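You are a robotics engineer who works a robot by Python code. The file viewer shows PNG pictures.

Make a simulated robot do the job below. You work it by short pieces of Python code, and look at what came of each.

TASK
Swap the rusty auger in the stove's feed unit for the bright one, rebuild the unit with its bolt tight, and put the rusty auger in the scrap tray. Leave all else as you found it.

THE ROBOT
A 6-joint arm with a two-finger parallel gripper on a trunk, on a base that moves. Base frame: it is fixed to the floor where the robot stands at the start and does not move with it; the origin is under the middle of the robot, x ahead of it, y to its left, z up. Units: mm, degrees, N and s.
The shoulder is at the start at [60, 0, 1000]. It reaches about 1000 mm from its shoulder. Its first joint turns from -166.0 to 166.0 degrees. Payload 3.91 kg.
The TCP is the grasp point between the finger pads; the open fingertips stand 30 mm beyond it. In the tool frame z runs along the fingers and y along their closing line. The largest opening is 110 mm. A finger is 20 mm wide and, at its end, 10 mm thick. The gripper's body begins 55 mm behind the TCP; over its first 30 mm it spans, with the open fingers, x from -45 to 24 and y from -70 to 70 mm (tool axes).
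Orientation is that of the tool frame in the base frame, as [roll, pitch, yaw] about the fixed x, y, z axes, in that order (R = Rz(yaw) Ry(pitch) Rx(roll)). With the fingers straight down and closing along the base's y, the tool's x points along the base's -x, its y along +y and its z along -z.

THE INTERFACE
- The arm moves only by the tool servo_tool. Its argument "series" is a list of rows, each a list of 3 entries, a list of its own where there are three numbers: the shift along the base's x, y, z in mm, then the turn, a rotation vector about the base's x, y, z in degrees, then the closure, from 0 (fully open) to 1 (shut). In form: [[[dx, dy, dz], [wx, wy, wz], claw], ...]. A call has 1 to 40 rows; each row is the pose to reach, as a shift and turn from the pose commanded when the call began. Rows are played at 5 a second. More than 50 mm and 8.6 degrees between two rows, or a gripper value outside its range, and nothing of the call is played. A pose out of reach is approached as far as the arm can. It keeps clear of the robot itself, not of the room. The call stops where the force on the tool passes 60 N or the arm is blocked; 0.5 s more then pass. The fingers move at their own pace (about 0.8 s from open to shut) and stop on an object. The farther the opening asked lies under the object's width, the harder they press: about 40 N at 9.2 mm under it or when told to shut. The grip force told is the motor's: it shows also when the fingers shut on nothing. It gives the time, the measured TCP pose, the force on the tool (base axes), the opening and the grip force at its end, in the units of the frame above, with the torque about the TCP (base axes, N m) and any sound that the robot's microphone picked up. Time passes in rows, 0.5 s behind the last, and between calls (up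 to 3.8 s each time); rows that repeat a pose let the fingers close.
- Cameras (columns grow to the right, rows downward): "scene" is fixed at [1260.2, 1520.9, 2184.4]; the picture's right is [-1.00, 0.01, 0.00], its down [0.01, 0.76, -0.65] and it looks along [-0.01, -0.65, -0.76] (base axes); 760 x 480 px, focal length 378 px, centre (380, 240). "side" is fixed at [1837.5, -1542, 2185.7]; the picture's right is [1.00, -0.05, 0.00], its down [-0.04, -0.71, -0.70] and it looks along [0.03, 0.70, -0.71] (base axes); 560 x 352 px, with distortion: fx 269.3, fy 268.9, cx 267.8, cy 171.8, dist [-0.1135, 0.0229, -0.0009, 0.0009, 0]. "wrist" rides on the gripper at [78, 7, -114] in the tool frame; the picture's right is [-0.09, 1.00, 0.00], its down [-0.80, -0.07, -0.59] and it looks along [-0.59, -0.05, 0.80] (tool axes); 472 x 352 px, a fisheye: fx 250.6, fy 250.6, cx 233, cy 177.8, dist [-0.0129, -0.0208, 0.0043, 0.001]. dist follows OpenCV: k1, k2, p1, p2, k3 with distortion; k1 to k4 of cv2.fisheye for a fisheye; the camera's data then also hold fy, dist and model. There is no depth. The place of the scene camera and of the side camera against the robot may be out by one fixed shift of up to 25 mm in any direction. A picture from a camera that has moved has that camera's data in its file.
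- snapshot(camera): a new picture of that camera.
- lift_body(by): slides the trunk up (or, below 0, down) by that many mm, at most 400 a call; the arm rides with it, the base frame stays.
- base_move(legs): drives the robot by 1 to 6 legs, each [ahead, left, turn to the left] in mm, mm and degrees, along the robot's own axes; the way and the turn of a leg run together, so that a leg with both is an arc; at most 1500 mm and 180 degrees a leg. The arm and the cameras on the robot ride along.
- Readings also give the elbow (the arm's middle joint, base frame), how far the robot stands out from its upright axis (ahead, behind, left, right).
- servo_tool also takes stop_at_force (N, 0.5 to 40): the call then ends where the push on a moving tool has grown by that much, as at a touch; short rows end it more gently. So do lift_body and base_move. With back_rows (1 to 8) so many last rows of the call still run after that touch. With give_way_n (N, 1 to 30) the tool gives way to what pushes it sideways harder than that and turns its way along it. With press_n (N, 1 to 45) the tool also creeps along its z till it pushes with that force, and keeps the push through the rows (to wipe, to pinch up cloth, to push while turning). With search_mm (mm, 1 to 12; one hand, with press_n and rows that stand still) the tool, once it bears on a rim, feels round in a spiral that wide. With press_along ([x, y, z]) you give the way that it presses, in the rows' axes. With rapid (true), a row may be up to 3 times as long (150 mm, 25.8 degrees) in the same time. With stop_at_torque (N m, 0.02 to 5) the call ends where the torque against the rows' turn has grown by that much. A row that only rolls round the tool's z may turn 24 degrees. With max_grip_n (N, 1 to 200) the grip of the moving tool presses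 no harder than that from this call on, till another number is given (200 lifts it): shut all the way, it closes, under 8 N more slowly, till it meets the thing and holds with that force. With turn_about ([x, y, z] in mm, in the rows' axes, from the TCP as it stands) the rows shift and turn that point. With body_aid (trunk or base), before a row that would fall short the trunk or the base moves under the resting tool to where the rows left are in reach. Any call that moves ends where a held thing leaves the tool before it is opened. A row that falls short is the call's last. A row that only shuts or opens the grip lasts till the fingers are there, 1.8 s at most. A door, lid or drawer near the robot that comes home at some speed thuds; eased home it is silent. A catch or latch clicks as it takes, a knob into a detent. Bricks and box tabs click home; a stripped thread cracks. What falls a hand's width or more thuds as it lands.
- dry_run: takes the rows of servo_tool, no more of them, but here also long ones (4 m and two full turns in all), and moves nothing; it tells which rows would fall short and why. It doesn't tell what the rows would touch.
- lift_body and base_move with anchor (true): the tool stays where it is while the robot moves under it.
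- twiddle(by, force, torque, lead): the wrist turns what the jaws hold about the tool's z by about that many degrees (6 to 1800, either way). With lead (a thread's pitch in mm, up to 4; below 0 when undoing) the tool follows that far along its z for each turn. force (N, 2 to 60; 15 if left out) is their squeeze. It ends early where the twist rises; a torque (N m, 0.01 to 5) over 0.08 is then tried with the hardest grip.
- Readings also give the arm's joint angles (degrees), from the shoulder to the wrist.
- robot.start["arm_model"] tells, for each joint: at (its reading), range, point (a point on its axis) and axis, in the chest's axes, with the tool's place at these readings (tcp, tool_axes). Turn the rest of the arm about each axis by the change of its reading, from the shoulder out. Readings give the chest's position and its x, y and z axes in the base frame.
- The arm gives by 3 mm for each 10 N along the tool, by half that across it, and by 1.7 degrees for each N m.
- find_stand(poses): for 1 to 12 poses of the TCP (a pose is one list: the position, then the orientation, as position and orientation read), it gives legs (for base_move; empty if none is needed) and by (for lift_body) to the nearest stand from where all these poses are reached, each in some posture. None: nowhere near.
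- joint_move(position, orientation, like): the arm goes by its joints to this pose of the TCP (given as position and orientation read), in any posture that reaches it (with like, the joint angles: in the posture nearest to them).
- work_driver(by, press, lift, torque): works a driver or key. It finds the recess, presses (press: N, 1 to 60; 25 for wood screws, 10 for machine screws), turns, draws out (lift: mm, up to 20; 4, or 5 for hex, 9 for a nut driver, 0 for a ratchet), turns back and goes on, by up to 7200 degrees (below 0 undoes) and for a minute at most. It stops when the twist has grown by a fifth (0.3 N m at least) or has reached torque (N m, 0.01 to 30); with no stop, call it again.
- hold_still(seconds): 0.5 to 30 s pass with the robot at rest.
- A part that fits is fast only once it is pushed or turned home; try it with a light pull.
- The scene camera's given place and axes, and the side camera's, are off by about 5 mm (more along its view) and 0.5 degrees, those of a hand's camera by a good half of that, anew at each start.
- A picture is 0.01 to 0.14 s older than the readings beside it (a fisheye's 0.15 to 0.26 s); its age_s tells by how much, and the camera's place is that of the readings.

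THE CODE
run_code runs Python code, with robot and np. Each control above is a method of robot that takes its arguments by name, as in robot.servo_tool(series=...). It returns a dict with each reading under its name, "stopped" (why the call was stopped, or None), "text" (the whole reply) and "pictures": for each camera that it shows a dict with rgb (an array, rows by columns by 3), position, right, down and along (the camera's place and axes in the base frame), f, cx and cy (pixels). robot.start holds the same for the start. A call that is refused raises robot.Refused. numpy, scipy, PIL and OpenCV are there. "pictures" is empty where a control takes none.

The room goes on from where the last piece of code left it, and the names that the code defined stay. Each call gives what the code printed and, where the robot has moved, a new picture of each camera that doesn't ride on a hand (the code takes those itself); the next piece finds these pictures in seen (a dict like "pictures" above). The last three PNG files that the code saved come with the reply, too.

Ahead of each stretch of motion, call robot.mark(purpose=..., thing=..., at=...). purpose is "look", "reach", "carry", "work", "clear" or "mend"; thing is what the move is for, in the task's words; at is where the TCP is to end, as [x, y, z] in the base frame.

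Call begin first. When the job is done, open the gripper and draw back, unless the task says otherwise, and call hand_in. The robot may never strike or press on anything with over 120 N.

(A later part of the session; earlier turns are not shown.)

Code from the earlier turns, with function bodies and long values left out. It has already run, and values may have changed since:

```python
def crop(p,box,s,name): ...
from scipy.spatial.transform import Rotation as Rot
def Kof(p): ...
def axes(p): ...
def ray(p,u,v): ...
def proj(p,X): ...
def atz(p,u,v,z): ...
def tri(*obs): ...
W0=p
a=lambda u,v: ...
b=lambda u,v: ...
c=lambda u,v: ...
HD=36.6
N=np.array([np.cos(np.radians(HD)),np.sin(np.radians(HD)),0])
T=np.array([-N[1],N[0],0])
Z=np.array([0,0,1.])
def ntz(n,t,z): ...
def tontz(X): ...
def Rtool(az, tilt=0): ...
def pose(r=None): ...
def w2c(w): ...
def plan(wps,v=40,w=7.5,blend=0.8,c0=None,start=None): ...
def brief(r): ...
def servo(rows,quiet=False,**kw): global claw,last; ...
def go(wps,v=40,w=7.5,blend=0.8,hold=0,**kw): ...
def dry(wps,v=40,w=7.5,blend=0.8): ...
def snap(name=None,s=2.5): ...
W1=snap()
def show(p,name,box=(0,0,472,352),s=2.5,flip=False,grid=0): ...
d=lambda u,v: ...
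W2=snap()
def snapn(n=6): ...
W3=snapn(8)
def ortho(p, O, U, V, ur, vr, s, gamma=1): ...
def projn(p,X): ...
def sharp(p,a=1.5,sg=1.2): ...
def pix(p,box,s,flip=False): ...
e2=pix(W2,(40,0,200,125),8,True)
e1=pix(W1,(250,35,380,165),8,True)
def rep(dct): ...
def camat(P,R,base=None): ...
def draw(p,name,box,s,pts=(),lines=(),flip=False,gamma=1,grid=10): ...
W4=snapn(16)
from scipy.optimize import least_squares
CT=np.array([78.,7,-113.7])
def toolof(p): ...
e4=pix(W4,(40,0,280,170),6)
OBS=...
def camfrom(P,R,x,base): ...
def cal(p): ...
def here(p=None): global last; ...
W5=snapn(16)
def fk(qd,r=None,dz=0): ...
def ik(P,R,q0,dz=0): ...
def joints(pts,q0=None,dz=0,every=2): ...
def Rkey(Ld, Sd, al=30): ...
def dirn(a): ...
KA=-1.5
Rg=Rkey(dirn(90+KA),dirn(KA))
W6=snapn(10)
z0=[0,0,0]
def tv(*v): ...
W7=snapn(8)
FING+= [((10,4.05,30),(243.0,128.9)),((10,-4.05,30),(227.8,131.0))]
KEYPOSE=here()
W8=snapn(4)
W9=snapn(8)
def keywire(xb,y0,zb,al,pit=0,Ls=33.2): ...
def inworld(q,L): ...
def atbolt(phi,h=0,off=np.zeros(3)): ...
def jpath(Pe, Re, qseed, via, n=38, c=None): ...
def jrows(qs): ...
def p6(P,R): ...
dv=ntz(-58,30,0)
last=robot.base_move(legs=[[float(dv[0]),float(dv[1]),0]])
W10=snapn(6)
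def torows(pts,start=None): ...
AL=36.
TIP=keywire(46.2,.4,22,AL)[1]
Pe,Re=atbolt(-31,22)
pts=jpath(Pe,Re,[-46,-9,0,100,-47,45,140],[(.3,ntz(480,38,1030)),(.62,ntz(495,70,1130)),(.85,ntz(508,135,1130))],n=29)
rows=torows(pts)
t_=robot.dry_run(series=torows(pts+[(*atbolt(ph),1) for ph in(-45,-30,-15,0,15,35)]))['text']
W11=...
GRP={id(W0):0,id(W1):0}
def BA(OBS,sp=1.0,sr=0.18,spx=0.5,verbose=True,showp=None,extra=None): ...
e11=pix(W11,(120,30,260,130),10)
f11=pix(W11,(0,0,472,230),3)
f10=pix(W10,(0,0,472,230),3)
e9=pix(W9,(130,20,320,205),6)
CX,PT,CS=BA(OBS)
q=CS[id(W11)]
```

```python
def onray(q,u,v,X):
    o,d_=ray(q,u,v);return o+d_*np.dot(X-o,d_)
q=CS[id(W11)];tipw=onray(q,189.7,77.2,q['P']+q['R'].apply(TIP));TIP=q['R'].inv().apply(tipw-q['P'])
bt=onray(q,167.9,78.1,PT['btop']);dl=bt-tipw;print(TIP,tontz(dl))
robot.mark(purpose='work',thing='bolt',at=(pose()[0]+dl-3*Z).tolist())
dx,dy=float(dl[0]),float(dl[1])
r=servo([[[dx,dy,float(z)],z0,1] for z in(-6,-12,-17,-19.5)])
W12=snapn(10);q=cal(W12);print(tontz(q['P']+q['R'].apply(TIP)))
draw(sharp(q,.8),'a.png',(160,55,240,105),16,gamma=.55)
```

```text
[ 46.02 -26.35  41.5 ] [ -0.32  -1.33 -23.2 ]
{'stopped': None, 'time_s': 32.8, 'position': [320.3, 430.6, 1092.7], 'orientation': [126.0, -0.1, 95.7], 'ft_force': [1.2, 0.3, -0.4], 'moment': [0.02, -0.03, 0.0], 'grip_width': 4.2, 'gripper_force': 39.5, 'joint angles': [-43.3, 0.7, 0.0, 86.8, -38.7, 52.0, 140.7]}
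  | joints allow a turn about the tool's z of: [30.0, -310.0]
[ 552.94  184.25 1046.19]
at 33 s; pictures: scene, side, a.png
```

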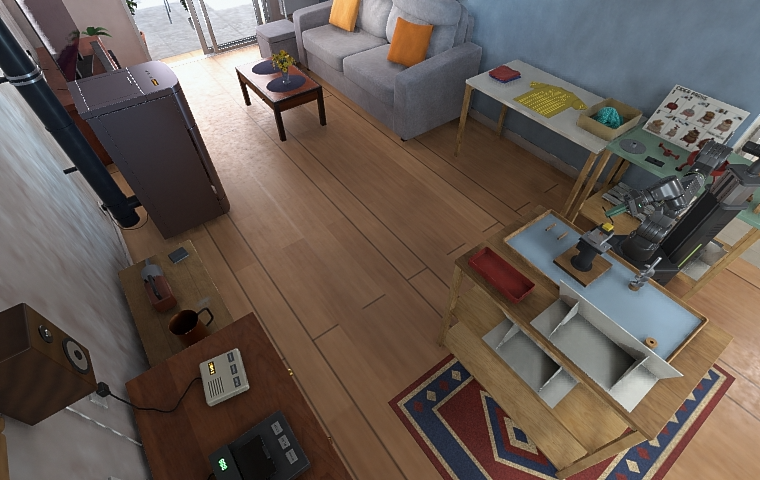

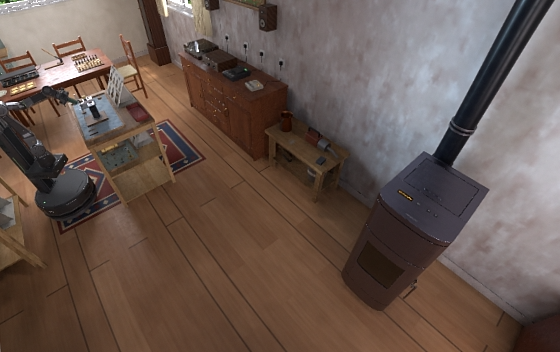

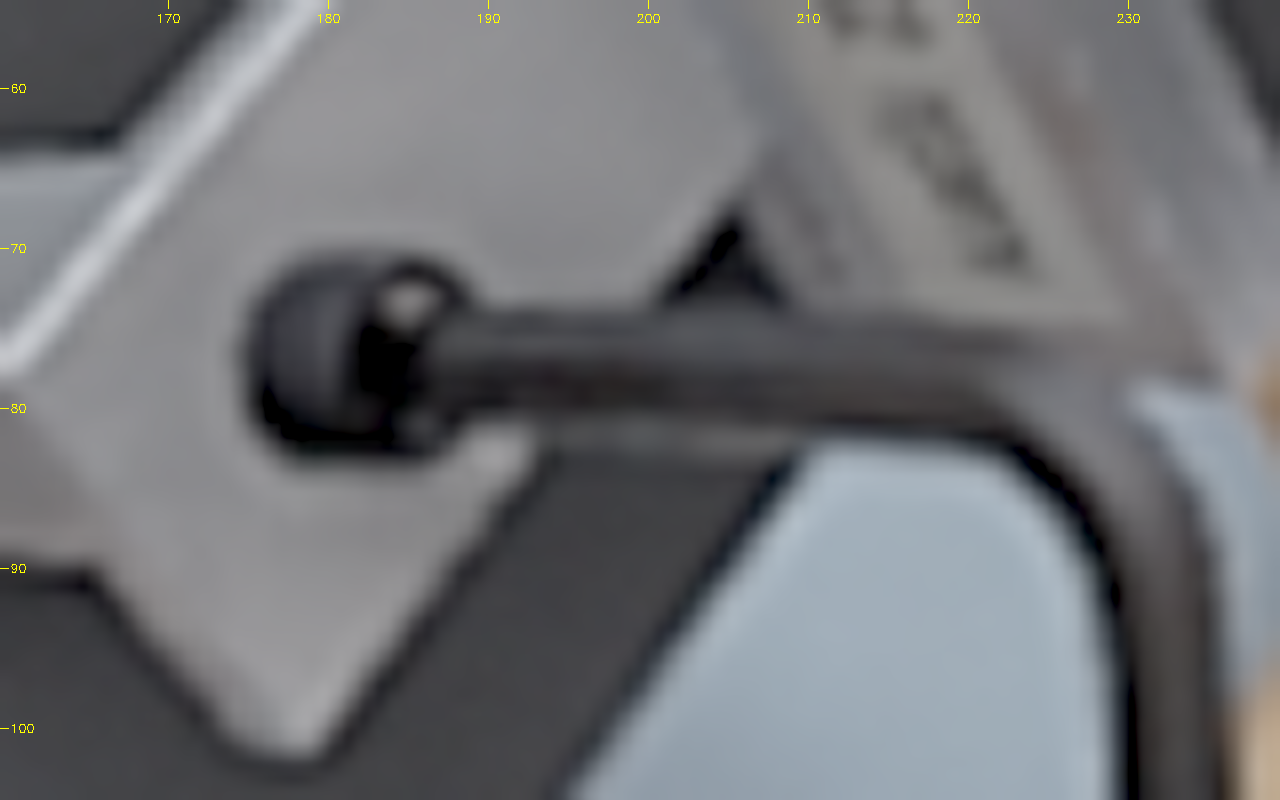

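```python
P,R=pose();dx,dy,_=tv(.35,0,0)
r=servo([[[dx,dy,float(z)],z0,1] for z in np.arange(-1,-9.1,-.7)],stop_at_force=3)
W13=snapn(10);q=cal(W13);print(tontz(q['P']+q['R'].apply(TIP)))
draw(sharp(q,.8),'a.png',(160,55,240,105),16,gamma=.55,lines=inworld(q,keywire(46.2,.6,22,AL)[0]))
```

```text
{'stopped': "stopped in row 10: the force on the tool changed by as much as was asked; the commanded pose now lies on the row's line, as far along as the tool got", 'time_s': 35.3, 'position': [318.8, 431.6, 1088.0], 'orientation': [126.0, -0.1, 95.7], 'ft_force': [0.2, -1.2, 0.1], 'moment': [0.01, -0.01, -0.05], 'grip_width': 4.2, 'gripper_force': 40.0, 'joint angles': [-43.5, 0.7, 0.0, 87.6, -39.2, 51.5, 141.6]}
  | joints allow a turn about the tool's z of: [30.0, -310.0] | stopped in row 10: the force on the tool changed by as much as was asked; the commanded pose now lies on the row's line, as far along as the tool got
[ 553.47  185.51 1041.59]
at 35 s; pictures: scene, side, a.png
```

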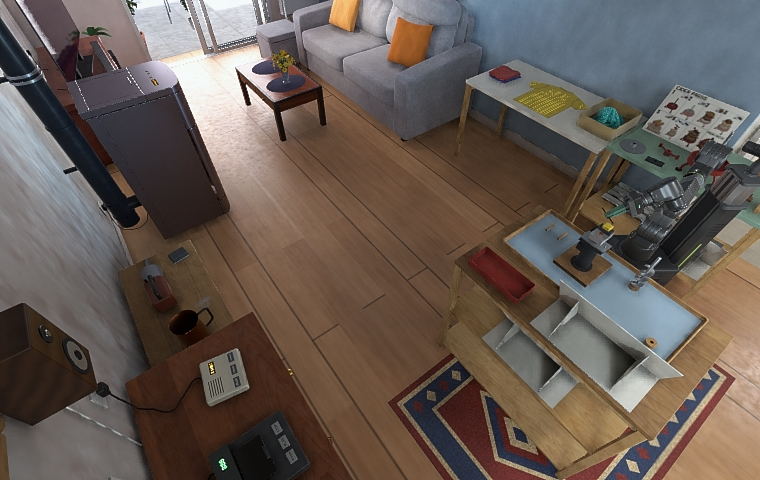

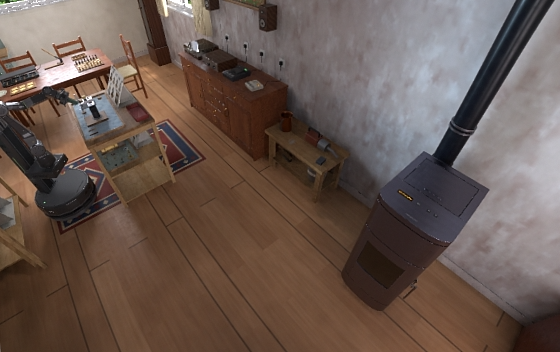

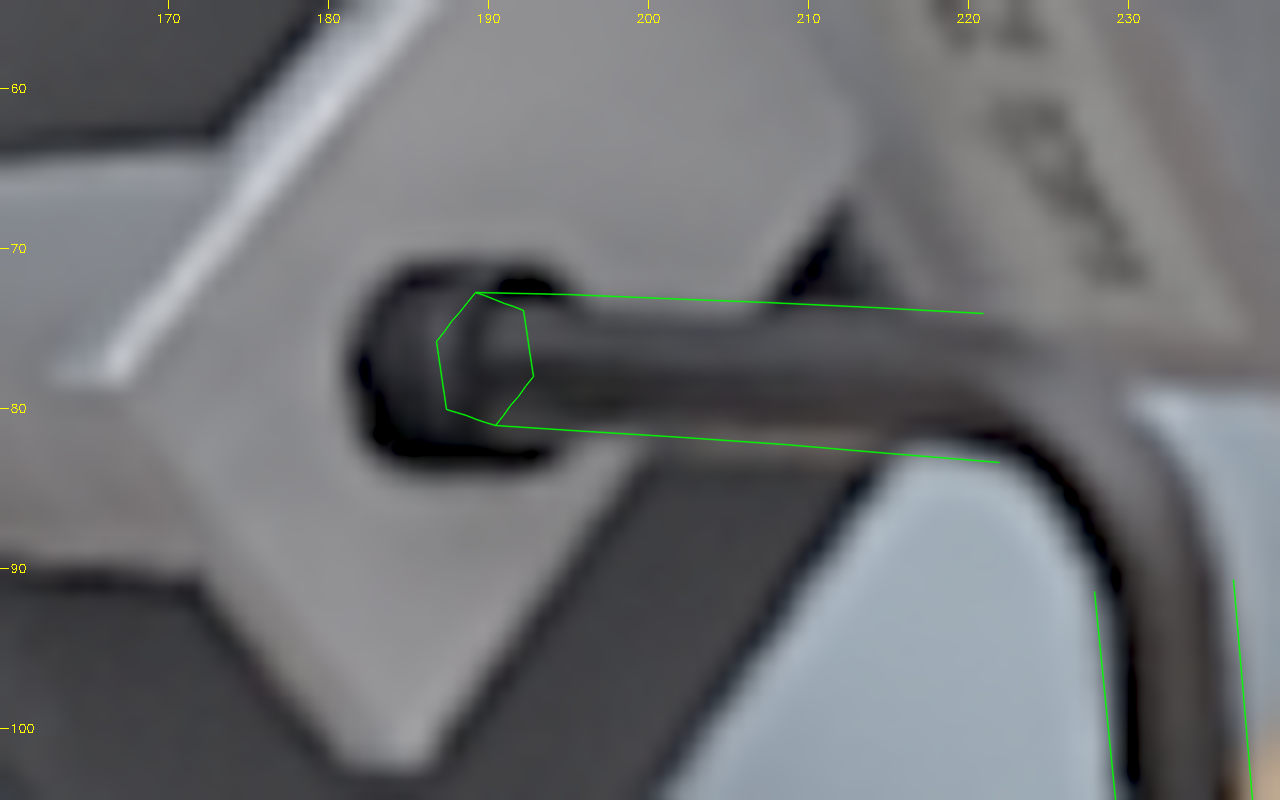

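```python
def tipwrench(r=None):
    r=r or last;P,R=pose(r);F=np.array(r['ft_force']);Mo=np.array(r['moment'])-np.cross(R.apply(TIP)/1000,F)
    print('  F ntz',tontz(F),'M about tip',tontz(Mo),'phi',round(r['orientation'][2]-90-HD,1))
def keyturn(angs,dz=0,**kw):
    P,R=pose();n=len(angs)
    r=servo([[[0,0,float(dz)],[0,0,float(a_)],1] for a_ in angs],turn_about=R.apply(TIP).round(2).tolist(),**kw);tipwrench();return r
def keyview(name='a.png'):
    p=snapn(8);q=cal(p);print(tontz(q['P']+q['R'].apply(TIP)))
    draw(sharp(q,.8),name,(150,40,270,150),9,gamma=.55,lines=inworld(q,keywire(46.2,.6,22,AL)[0]));return p
keyturn([0,2,4,6,8,10,12,12,12],dz=-1.3)
W14=keyview()
```

```text
{'stopped': None, 'time_s': 37.2, 'position': [330.4, 429.5, 1088.1], 'orientation': [126.0, -0.3, 107.6], 'ft_force': [0.1, 1.0, 3.2], 'mean force': [-0.18, 1.66, 3.04], 'moment': [0.26, -0.04, -0.03], 'grip_width': 4.2, 'gripper_force': 40.2, 'joint angles': [-38.0, 0.0, 0.0, 86.0, -23.5, 44.2, 120.0]}
  | mean force: [-0.18, 1.66, 3.04] | joints allow a turn about the tool's z of: [50.0, -290.0]
  F ntz [0.68 0.74 3.2 ] M about tip [ 0.03 -0.05 -0.03] phi -19.0
[ 553.73  186.96 1041.94]
at 37 s; pictures: scene, side, a.png
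```

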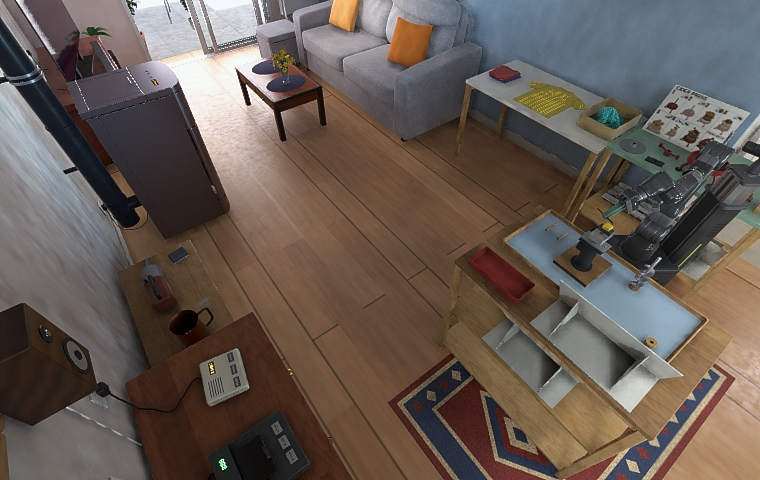

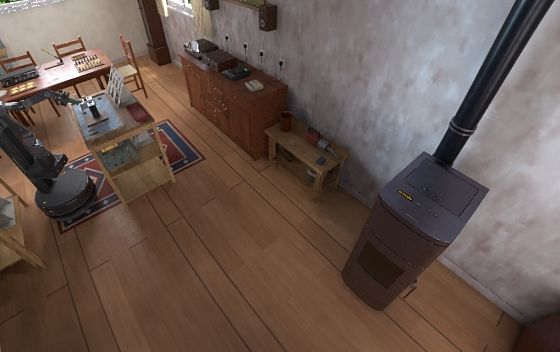

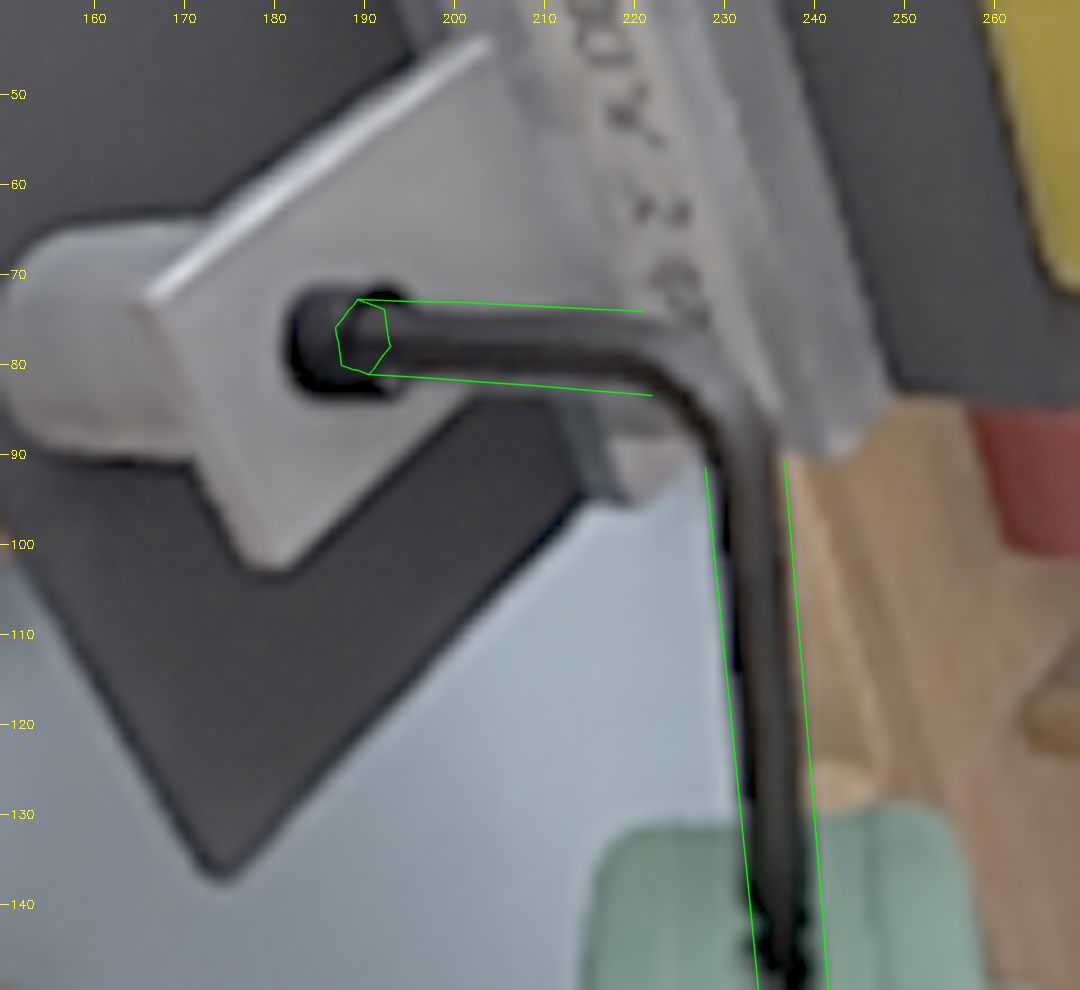

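```python
keyturn(list(np.arange(1.5,21.1,1.5))+[21,21],stop_at_torque=0.25)
W15=keyview()
```

```text
{'stopped': None, 'time_s': 40.5, 'position': [348.3, 432.2, 1087.5], 'orientation': [125.6, -0.2, 128.6], 'ft_force': [-0.5, 2.2, 3.5], 'mean force': [0.04, 3.06, 3.03], 'moment': [0.29, 0.08, -0.06], 'grip_width': 4.2, 'gripper_force': 39.9, 'joint angles': [-26.7, 2.4, 0.0, 77.5, 13.3, 47.1, 74.1]}
  | mean force: [0.04, 3.06, 3.03] | joints allow a turn about the tool's z of: [90.0, -240.0]
  F ntz [0.91 2.06 3.5 ] M about tip [ 0.02 -0.01 -0.05] phi 2.0
[ 553.84  186.36 1042.37]
at 41 s; pictures: scene, side, a.png
```

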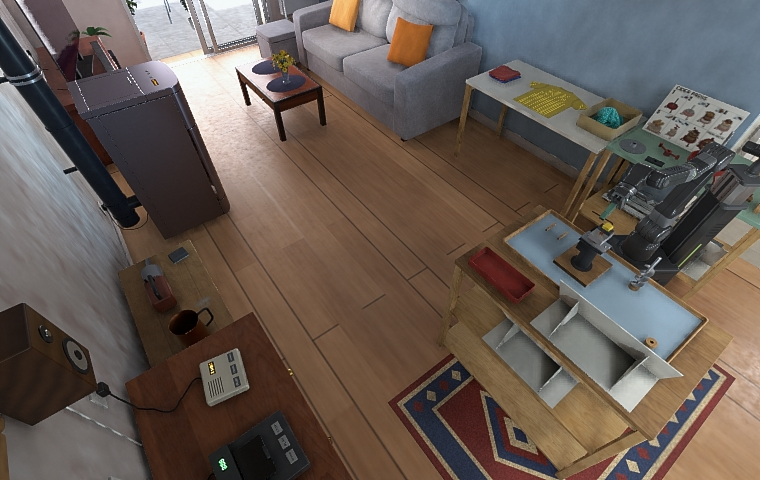

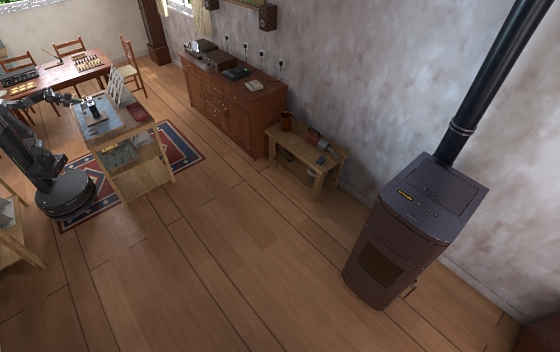

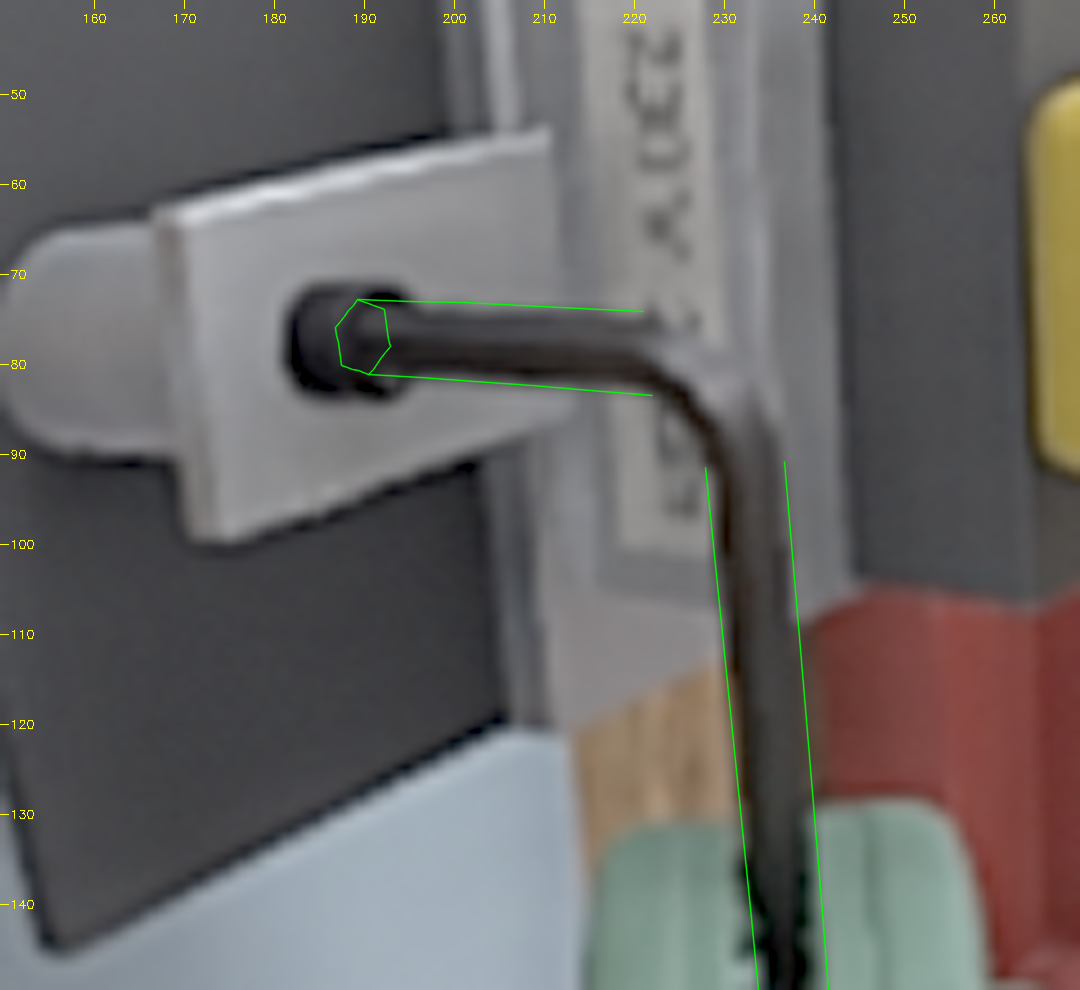

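```python
keyturn(list(np.arange(2,30.1,2))+[30,30],dz=-.4,stop_at_torque=0.2)
W16=keyview()
```

```text
{'stopped': None, 'time_s': 44.0, 'position': [368.8, 446.5, 1086.3], 'orientation': [125.7, -0.8, 158.5], 'ft_force': [-2.9, 4.2, 3.3], 'mean force': [-4.07, 2.54, 3.37], 'moment': [0.28, 0.26, -0.04], 'grip_width': 4.2, 'gripper_force': 40.2, 'joint angles': [-13.9, 12.9, 0.0, 62.2, 44.3, 72.7, 34.7]}
  | mean force: [-4.07, 2.54, 3.37] | joints allow a turn about the tool's z of: [130.0, -200.0]
  F ntz [0.18 5.1  3.3 ] M about tip [-0.01  0.02  0.02] phi 31.9
[ 553.16  187.37 1042.63]
at 44 s; pictures: scene, side, a.png
```

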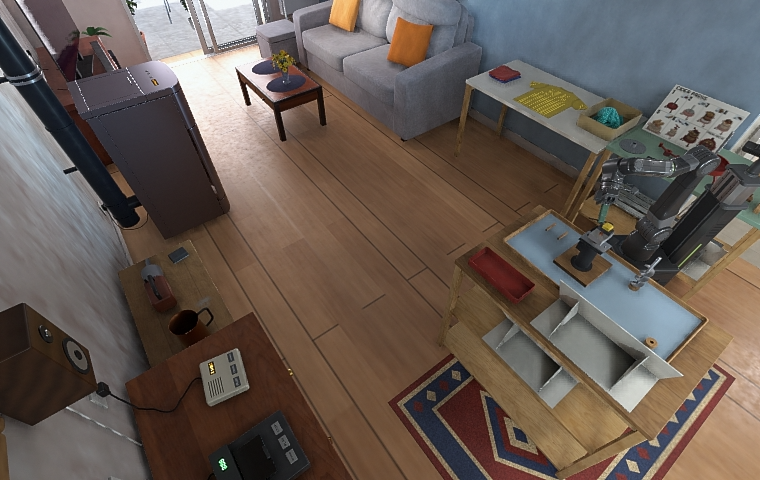

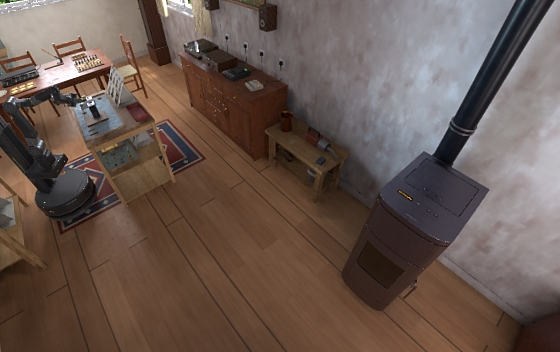

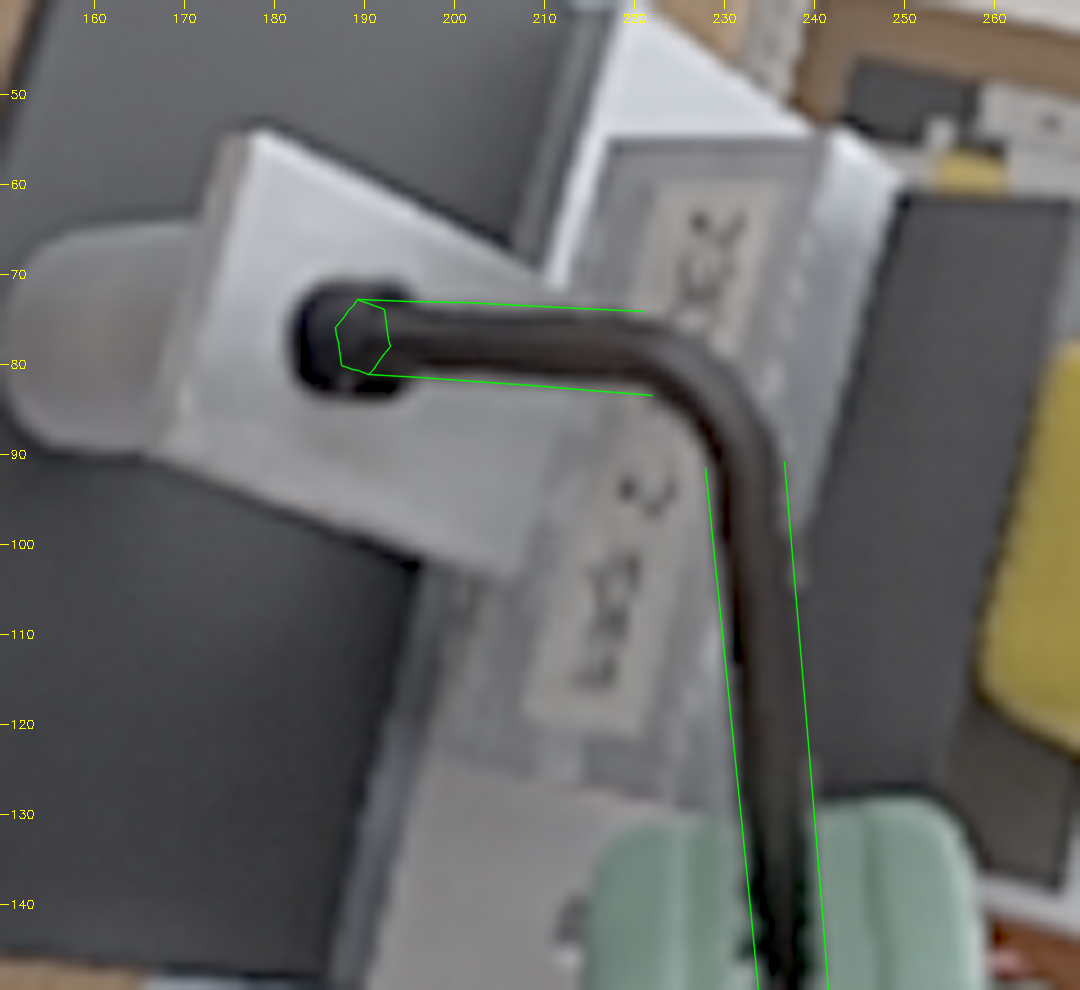

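```python
P,R=pose();BOLTKEY=P+R.apply(TIP);print(tontz(BOLTKEY))
Pk=KEYPOSE[0]+[2,-.4,0];Rk=Rkey(dirn(90+KA),dirn(KA),33);Pk=Pk+Rg.apply([0,0,22])-Rk.apply([0,0,22])
robot.mark(purpose='carry',thing='hex key',at=Pk.tolist())
up=[(P+.8*T+1.5*Z,R,1),(P+.8*T+5*Z,R,1),(P+.8*T+14*Z,R,1)]
sv=last;last=dict(last);last['position']=(P+.8*T+14*Z).tolist()
pts=jpath(Pk+14*Z,Rk,[-11,15,0,85,15,52,-120],[(.25,ntz(535,95,1110)),(.55,ntz(505,25,1040)),(.8,ntz(508,8,950))],n=21)
last=sv;rows=torows(up+pts);t_=robot.dry_run(series=rows)['text'];print(t_)
for p_,r_,_ in pts[::2]: print(tontz(p_).round(),tontz(p_+r_.apply(TIP)).round(),tontz(p_+r_.apply([-49,0,22])).round(),tontz(p_+r_.apply(CT)).round())
```

```text
[ 553.2   187.86 1041.33]
[-12.06  14.49   0.    58.19  45.14  75.72  35.67] [  -8.58   18.81    0.     81.53   18.76   51.37 -124.35] 1.8543802299256863e-13
turn 159.21106106658584
every row is in reach
[ 559.  135. 1103.] [ 550.  182. 1055.] [ 602.  104. 1092.] [ 442.  155. 1172.]
[ 549.  119. 1109.] [ 539.  151. 1051.] [ 595.   92. 1109.] [ 423.  136. 1163.]
[ 538.  100. 1110.] [ 528.  117. 1046.] [ 587.   81. 1118.] [ 407.  110. 1152.]
[ 526.   77. 1103.] [ 518.   78. 1036.] [ 577.   68. 1117.] [ 392.   76. 1137.]
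[ 513.   49. 1078.] [ 510.   35. 1013.] [ 564.   53. 1096.] [ 379.   33. 1109.]
[ 505.   28. 1047.] [507.  -0. 986.] [ 554.   43. 1064.] [ 375.   -4. 1080.]
[ 505.   18. 1015.] [514. -21. 961.] [ 550.   45. 1028.] [ 382.  -30. 1054.]
[506.  11. 977.] [524. -36. 932.] [545.  48. 983.] [ 393.  -50. 1026.]
[509.   8. 942.] [535. -43. 907.] [539.  52. 940.] [ 409.  -63. 1006.]
[511.   7. 913.] [547. -43. 887.] [532.  55. 901.] [428. -69. 992.]
[513.   8. 893.] [557. -39. 873.] [527.  57. 875.] [444. -68. 985.]
at 44 s; pictures: scene, side
```

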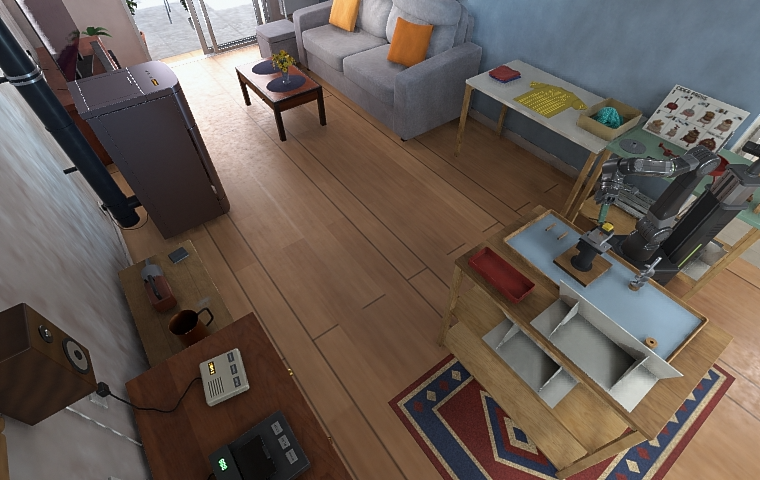

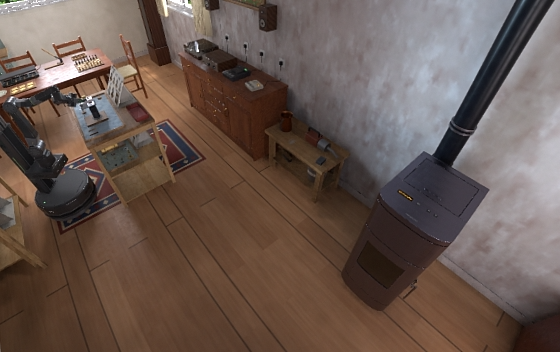

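```python
servo(torows(up))
W17=snapn(10);draw(sharp(cal(W17),.8),'b.png',(150,55,230,105),16,gamma=.5,lines=inworld(cal(W17),keywire(46.2,.6,22,AL)[0]))
pts=jpath(Pk+14*Z,Rk,[-11,15,0,85,15,52,-120],[(.25,ntz(535,95,1110)),(.55,ntz(505,25,1040)),(.8,ntz(508,8,950))],n=24)
servo(torows(pts))
W18=snapn(6);q=cal(W18)
draw(sharp(q,.6),'a.png',(130,20,320,205),6,pts=[PT[n] for n in('r1a','r1b','r2top','rest1','keytip')],gamma=.6)
print(tontz(q['P']+q['R'].apply(TIP)),tontz(PT['keytip']))
```

```text
{'stopped': None, 'time_s': 45.0, 'position': [369.6, 445.8, 1099.1], 'orientation': [126.2, -0.2, 158.3], 'ft_force': [-0.9, 0.2, -0.7], 'moment': [0.0, 0.03, 0.01], 'grip_width': 4.2, 'gripper_force': 39.9, 'joint angles': [-14.3, 12.9, 0.0, 60.2, 43.1, 73.6, 36.2]}
  | joints allow a turn about the tool's z of: [130.0, -200.0]
[-12.27  14.41   0.    58.3   44.31  75.43  35.57] [  -8.65   18.71    0.     81.61   18.71   51.33 -124.28] 2.6681523623505696e-13
turn 158.7219435788653
{'stopped': None, 'time_s': 50.2, 'position': [406.3, 312.2, 892.8], 'orientation': [-147.4, -0.5, -54.9], 'ft_force': [-0.6, 0.0, 0.7], 'moment': [0.0, 0.01, 0.02], 'grip_width': 4.2, 'gripper_force': 39.5, 'joint angles': [-10.6, 17.3, 0.0, 83.6, 16.5, 49.9, -122.0]}
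  | joints allow a turn about the tool's z of: [290.0, -50.0]
[556.43 -40.71 872.74] [555.97 -39.4  861.43]
at 50 s; pictures: scene, side, b.png, a.png
```

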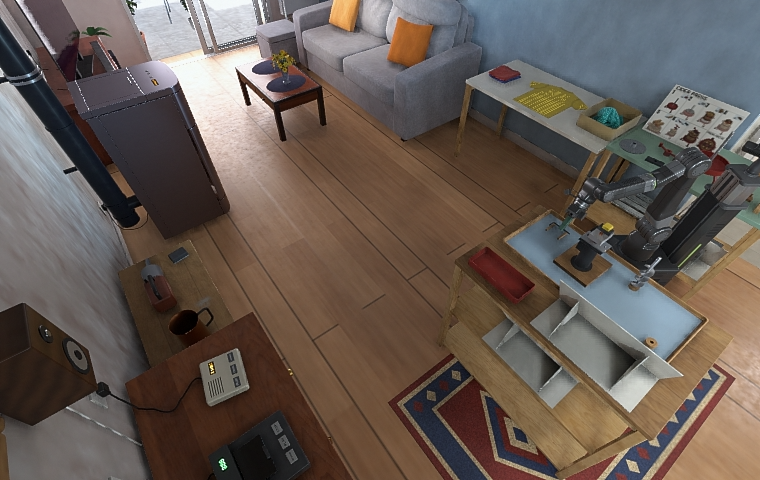

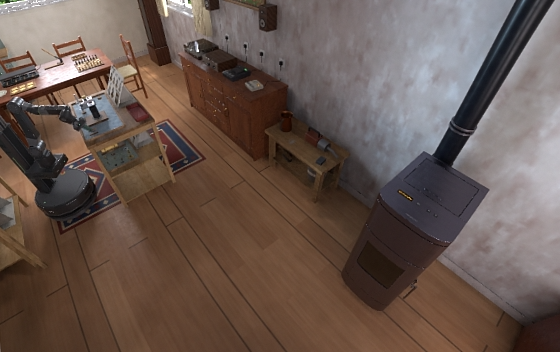

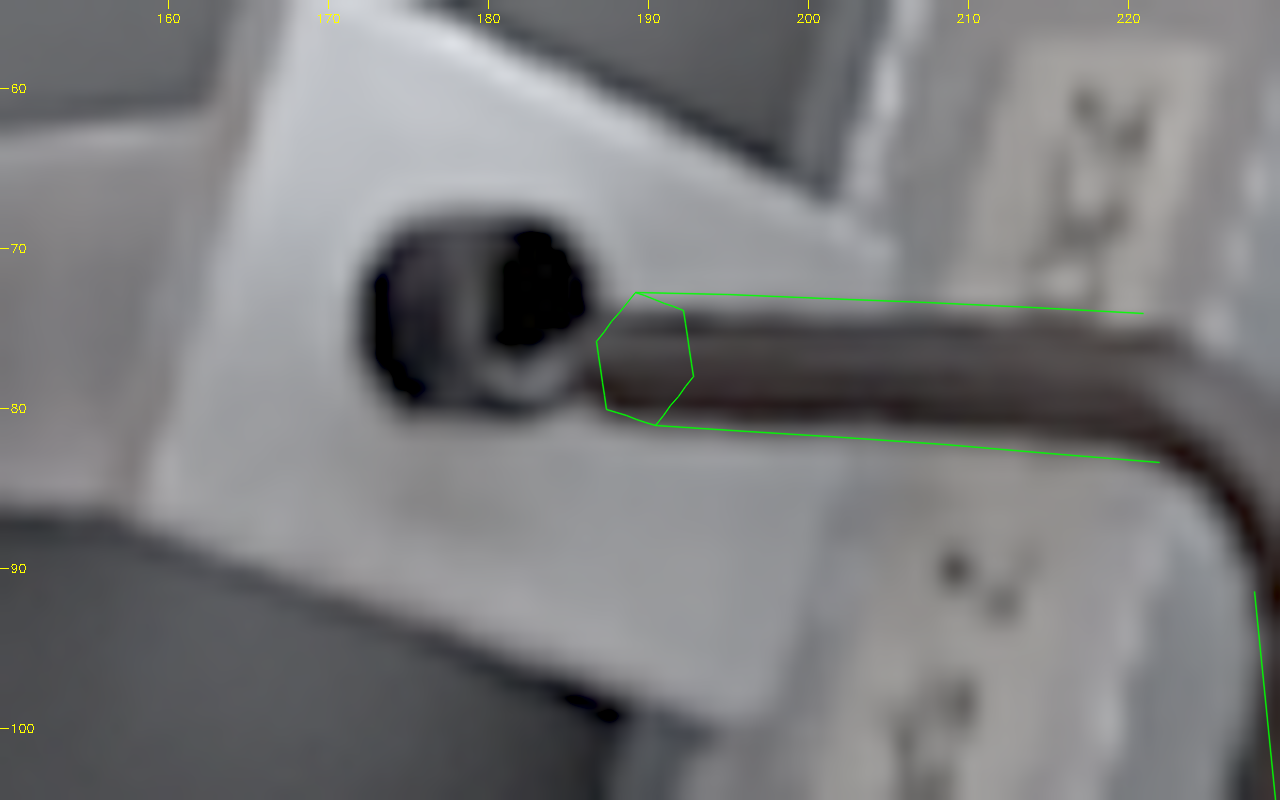

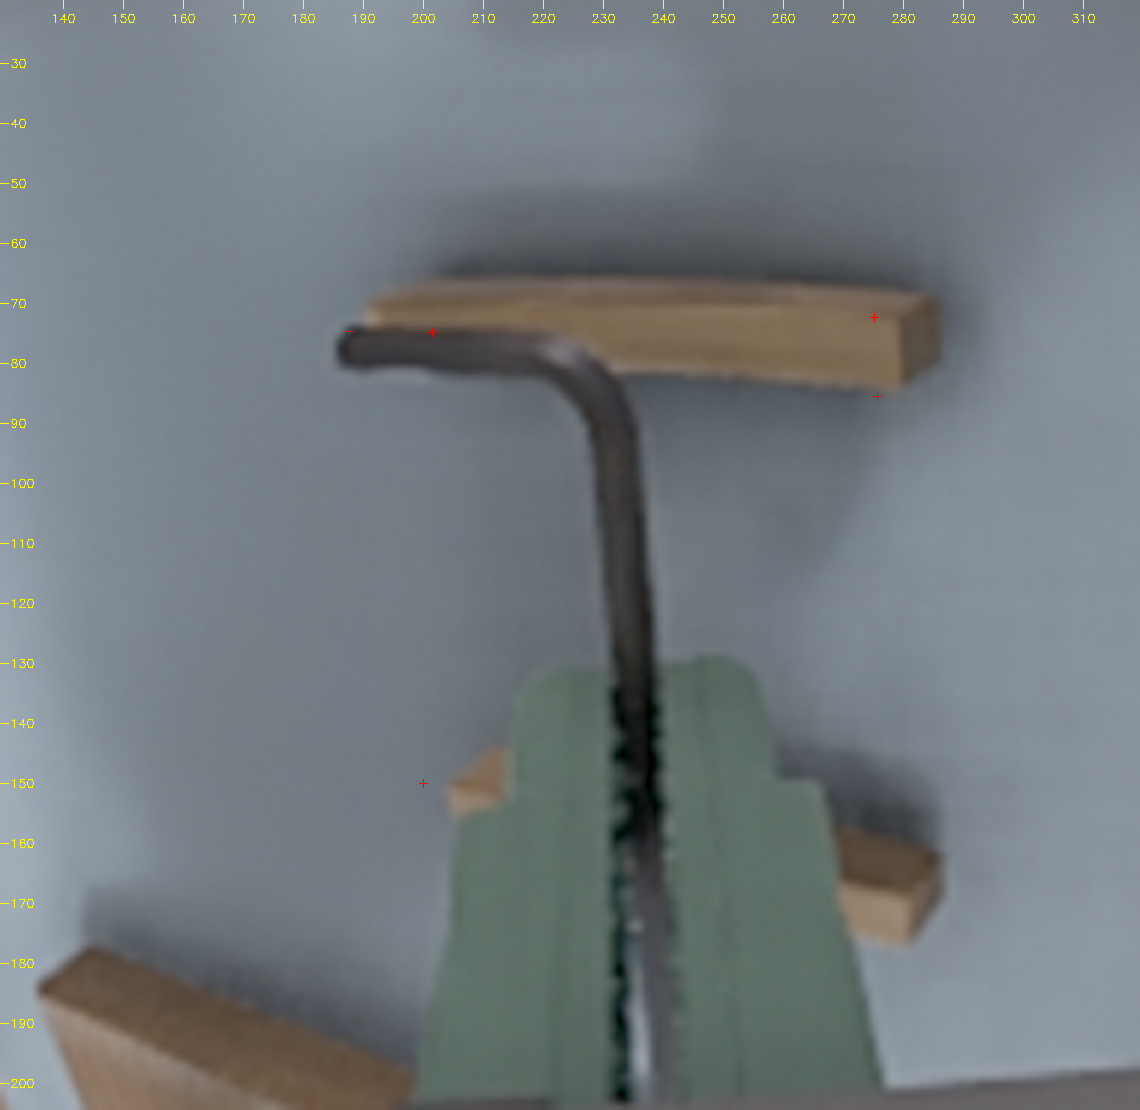

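```python
dx,dy,_=(ntz(-2,.9,0)).tolist()
r=servo([[[dx,dy,float(z)],z0,1] for z in(-5,-9,-11,-12,-13,-14,-15,-16,-17,-18)],stop_at_force=2.5)
KEYPOSE2=here();print(tontz(KEYPOSE2[0]))
W19=snapn(4)
robot.mark(purpose='clear',thing='hex key',at=(pose()[0]+30*Z).tolist())
P,R=pose()
servo([[z0,z0,w2c(9)],[z0,z0,w2c(9)],[tv(0,0,-3),z0,w2c(9)],[tv(0,0,-10),z0,w2c(9)],[tv(0,0,-22),z0,w2c(14)]])
W20=snapn(4);q=cal(W20)
draw(sharp(cal(W19),.6),'b.png',(130,20,320,205),5,gamma=.6)
draw(sharp(q,.6),'a.png',(130,20,320,205),5,gamma=.6)
```

```text
{'stopped': "stopped in row 9: the force on the tool changed by as much as was asked; the commanded pose now lies on the row's line, as far along as the tool got", 'time_s': 52.5, 'position': [404.7, 311.6, 879.7], 'orientation': [-147.3, -0.3, -55.0], 'ft_force': [0.3, -0.3, 1.1], 'moment': [0.03, 0.06, -0.03], 'grip_width': 4.2, 'gripper_force': 39.5, 'joint angles': [-10.5, 17.8, 0.0, 85.3, 17.2, 47.9, -122.9]}
  | joints allow a turn about the tool's z of: [290.0, -50.0] | stopped in row 9: the force on the tool changed by as much as was asked; the commanded pose now lies on the row's line, as far along as the tool got
[511.28   8.26 879.85]
{'stopped': None, 'time_s': 54.5, 'position': [395.9, 305.8, 897.4], 'orientation': [-147.3, -0.2, -54.9], 'ft_force': [-0.6, -0.5, 0.2], 'moment': [0.01, 0.04, -0.01], 'grip_width': 14.3, 'gripper_force': 0.0, 'joint angles': [-9.7, 15.5, 0.0, 85.0, 17.0, 50.6, -122.8]}
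  | joints allow a turn about the tool's z of: [290.0, -50.0]
at 55 s; pictures: scene, side, b.png, a.png
```

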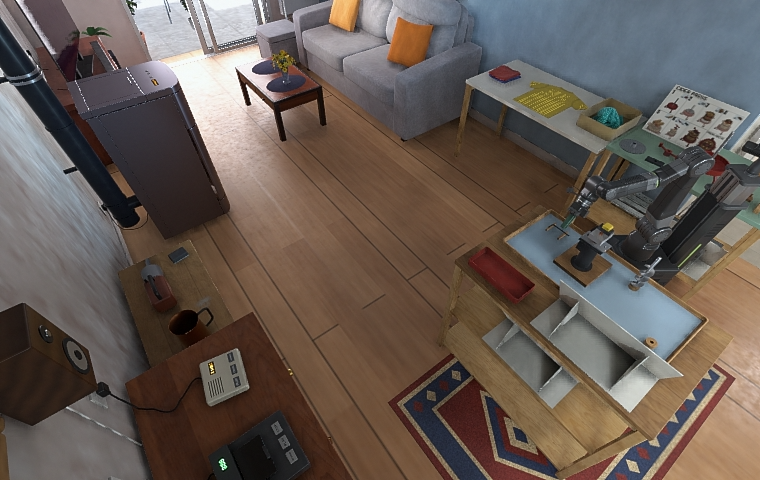

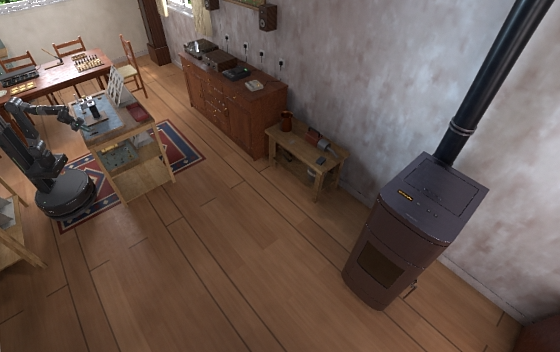

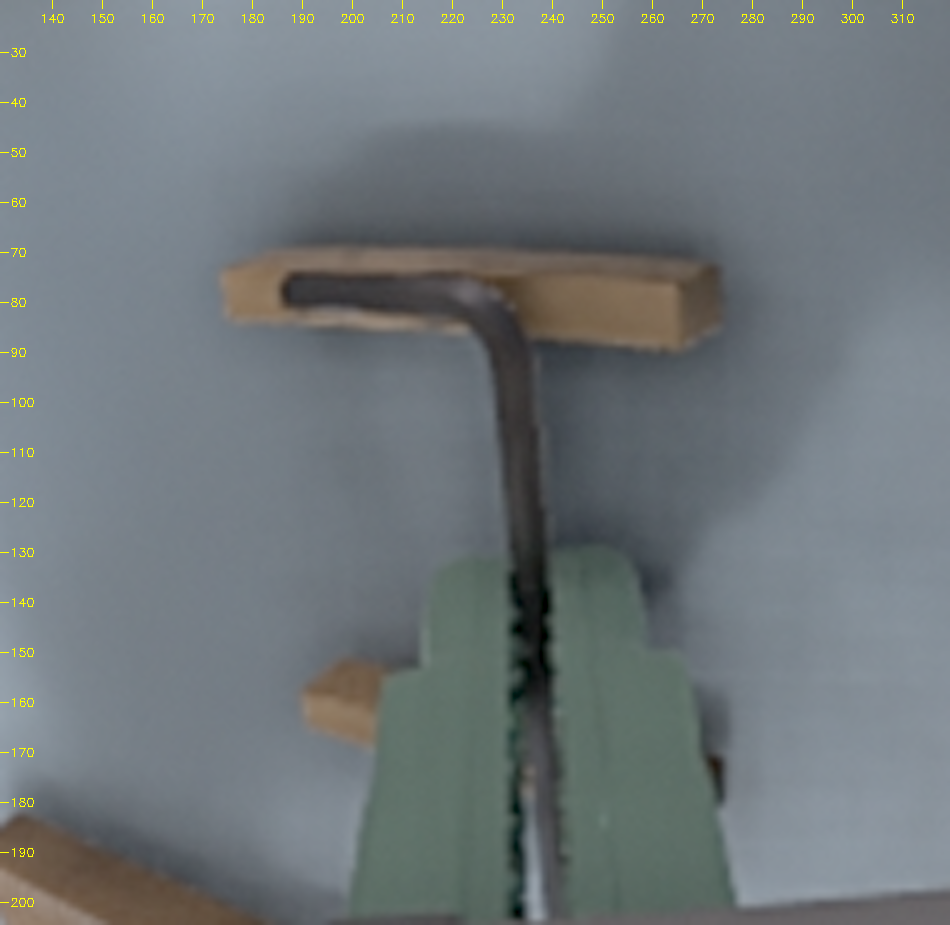

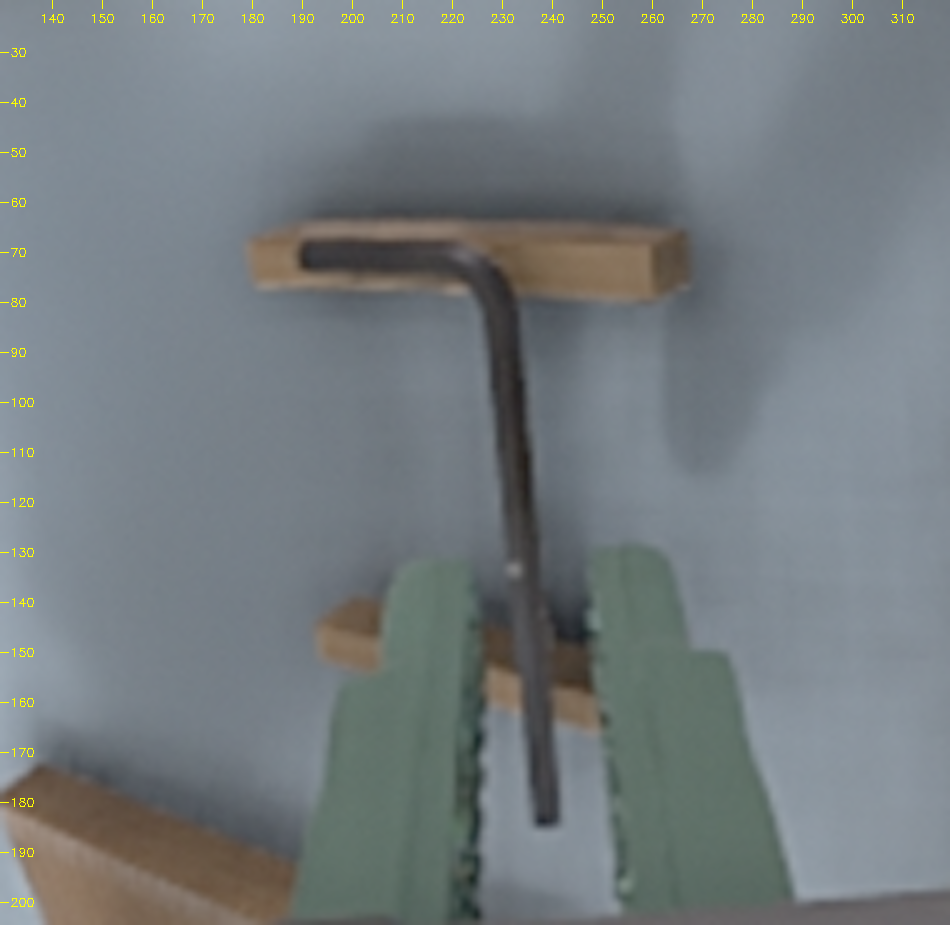

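```python
B=ntz(554,185.5,1044)
robot.mark(purpose='reach',thing='bolt',at=(B+25*Z).tolist())
last=robot.lift_body(by=215);brief(last)
go([(B+42*Z,Rtool(HD,0),w2c(20))])
W21=snapn(10);q=cal(W21);print(tontz(q['P']))
def ring(C,r,n=16): return [C+r*(N*np.cos(a_)+T*np.sin(a_)) for a_ in np.linspace(0,2*np.pi,n+1)]
draw(sharp(q,.6),'a.png',(160,90,320,205),8,pts=[PT[n] for n in('btop','tabL','tabR','gbFL','gbFR','flFL','flFR')],gamma=.6)
```

```text
{'stopped': None, 'time_s': 57.7, 'position': [394.6, 304.5, 1112.1], 'orientation': [-147.3, -0.2, -54.9], 'ft_force': [0.1, -0.1, -0.1], 'moment': [0.02, 0.0, 0.0], 'grip_width': 14.3, 'gripper_force': 0.0, 'joint angles': [-9.8, 15.6, 0.0, 85.0, 17.1, 50.5, -122.8]}
{'stopped': None, 'time_s': 61.8, 'position': [333.9, 480.0, 1087.3], 'orientation': [180.0, -0.1, -143.3], 'ft_force': [0.5, -0.6, 0.7], 'moment': [-0.01, 0.02, -0.02], 'grip_width': 20.4, 'gripper_force': 0.1, 'joint angles': [-36.3, 27.4, 0.0, 71.3, 0.0, 81.4, -0.4]}
  | joints allow a turn about the tool's z of: [170.0, -170.0]
[ 555.11  184.46 1087.87]
at 62 s; pictures: scene, side, a.png
```

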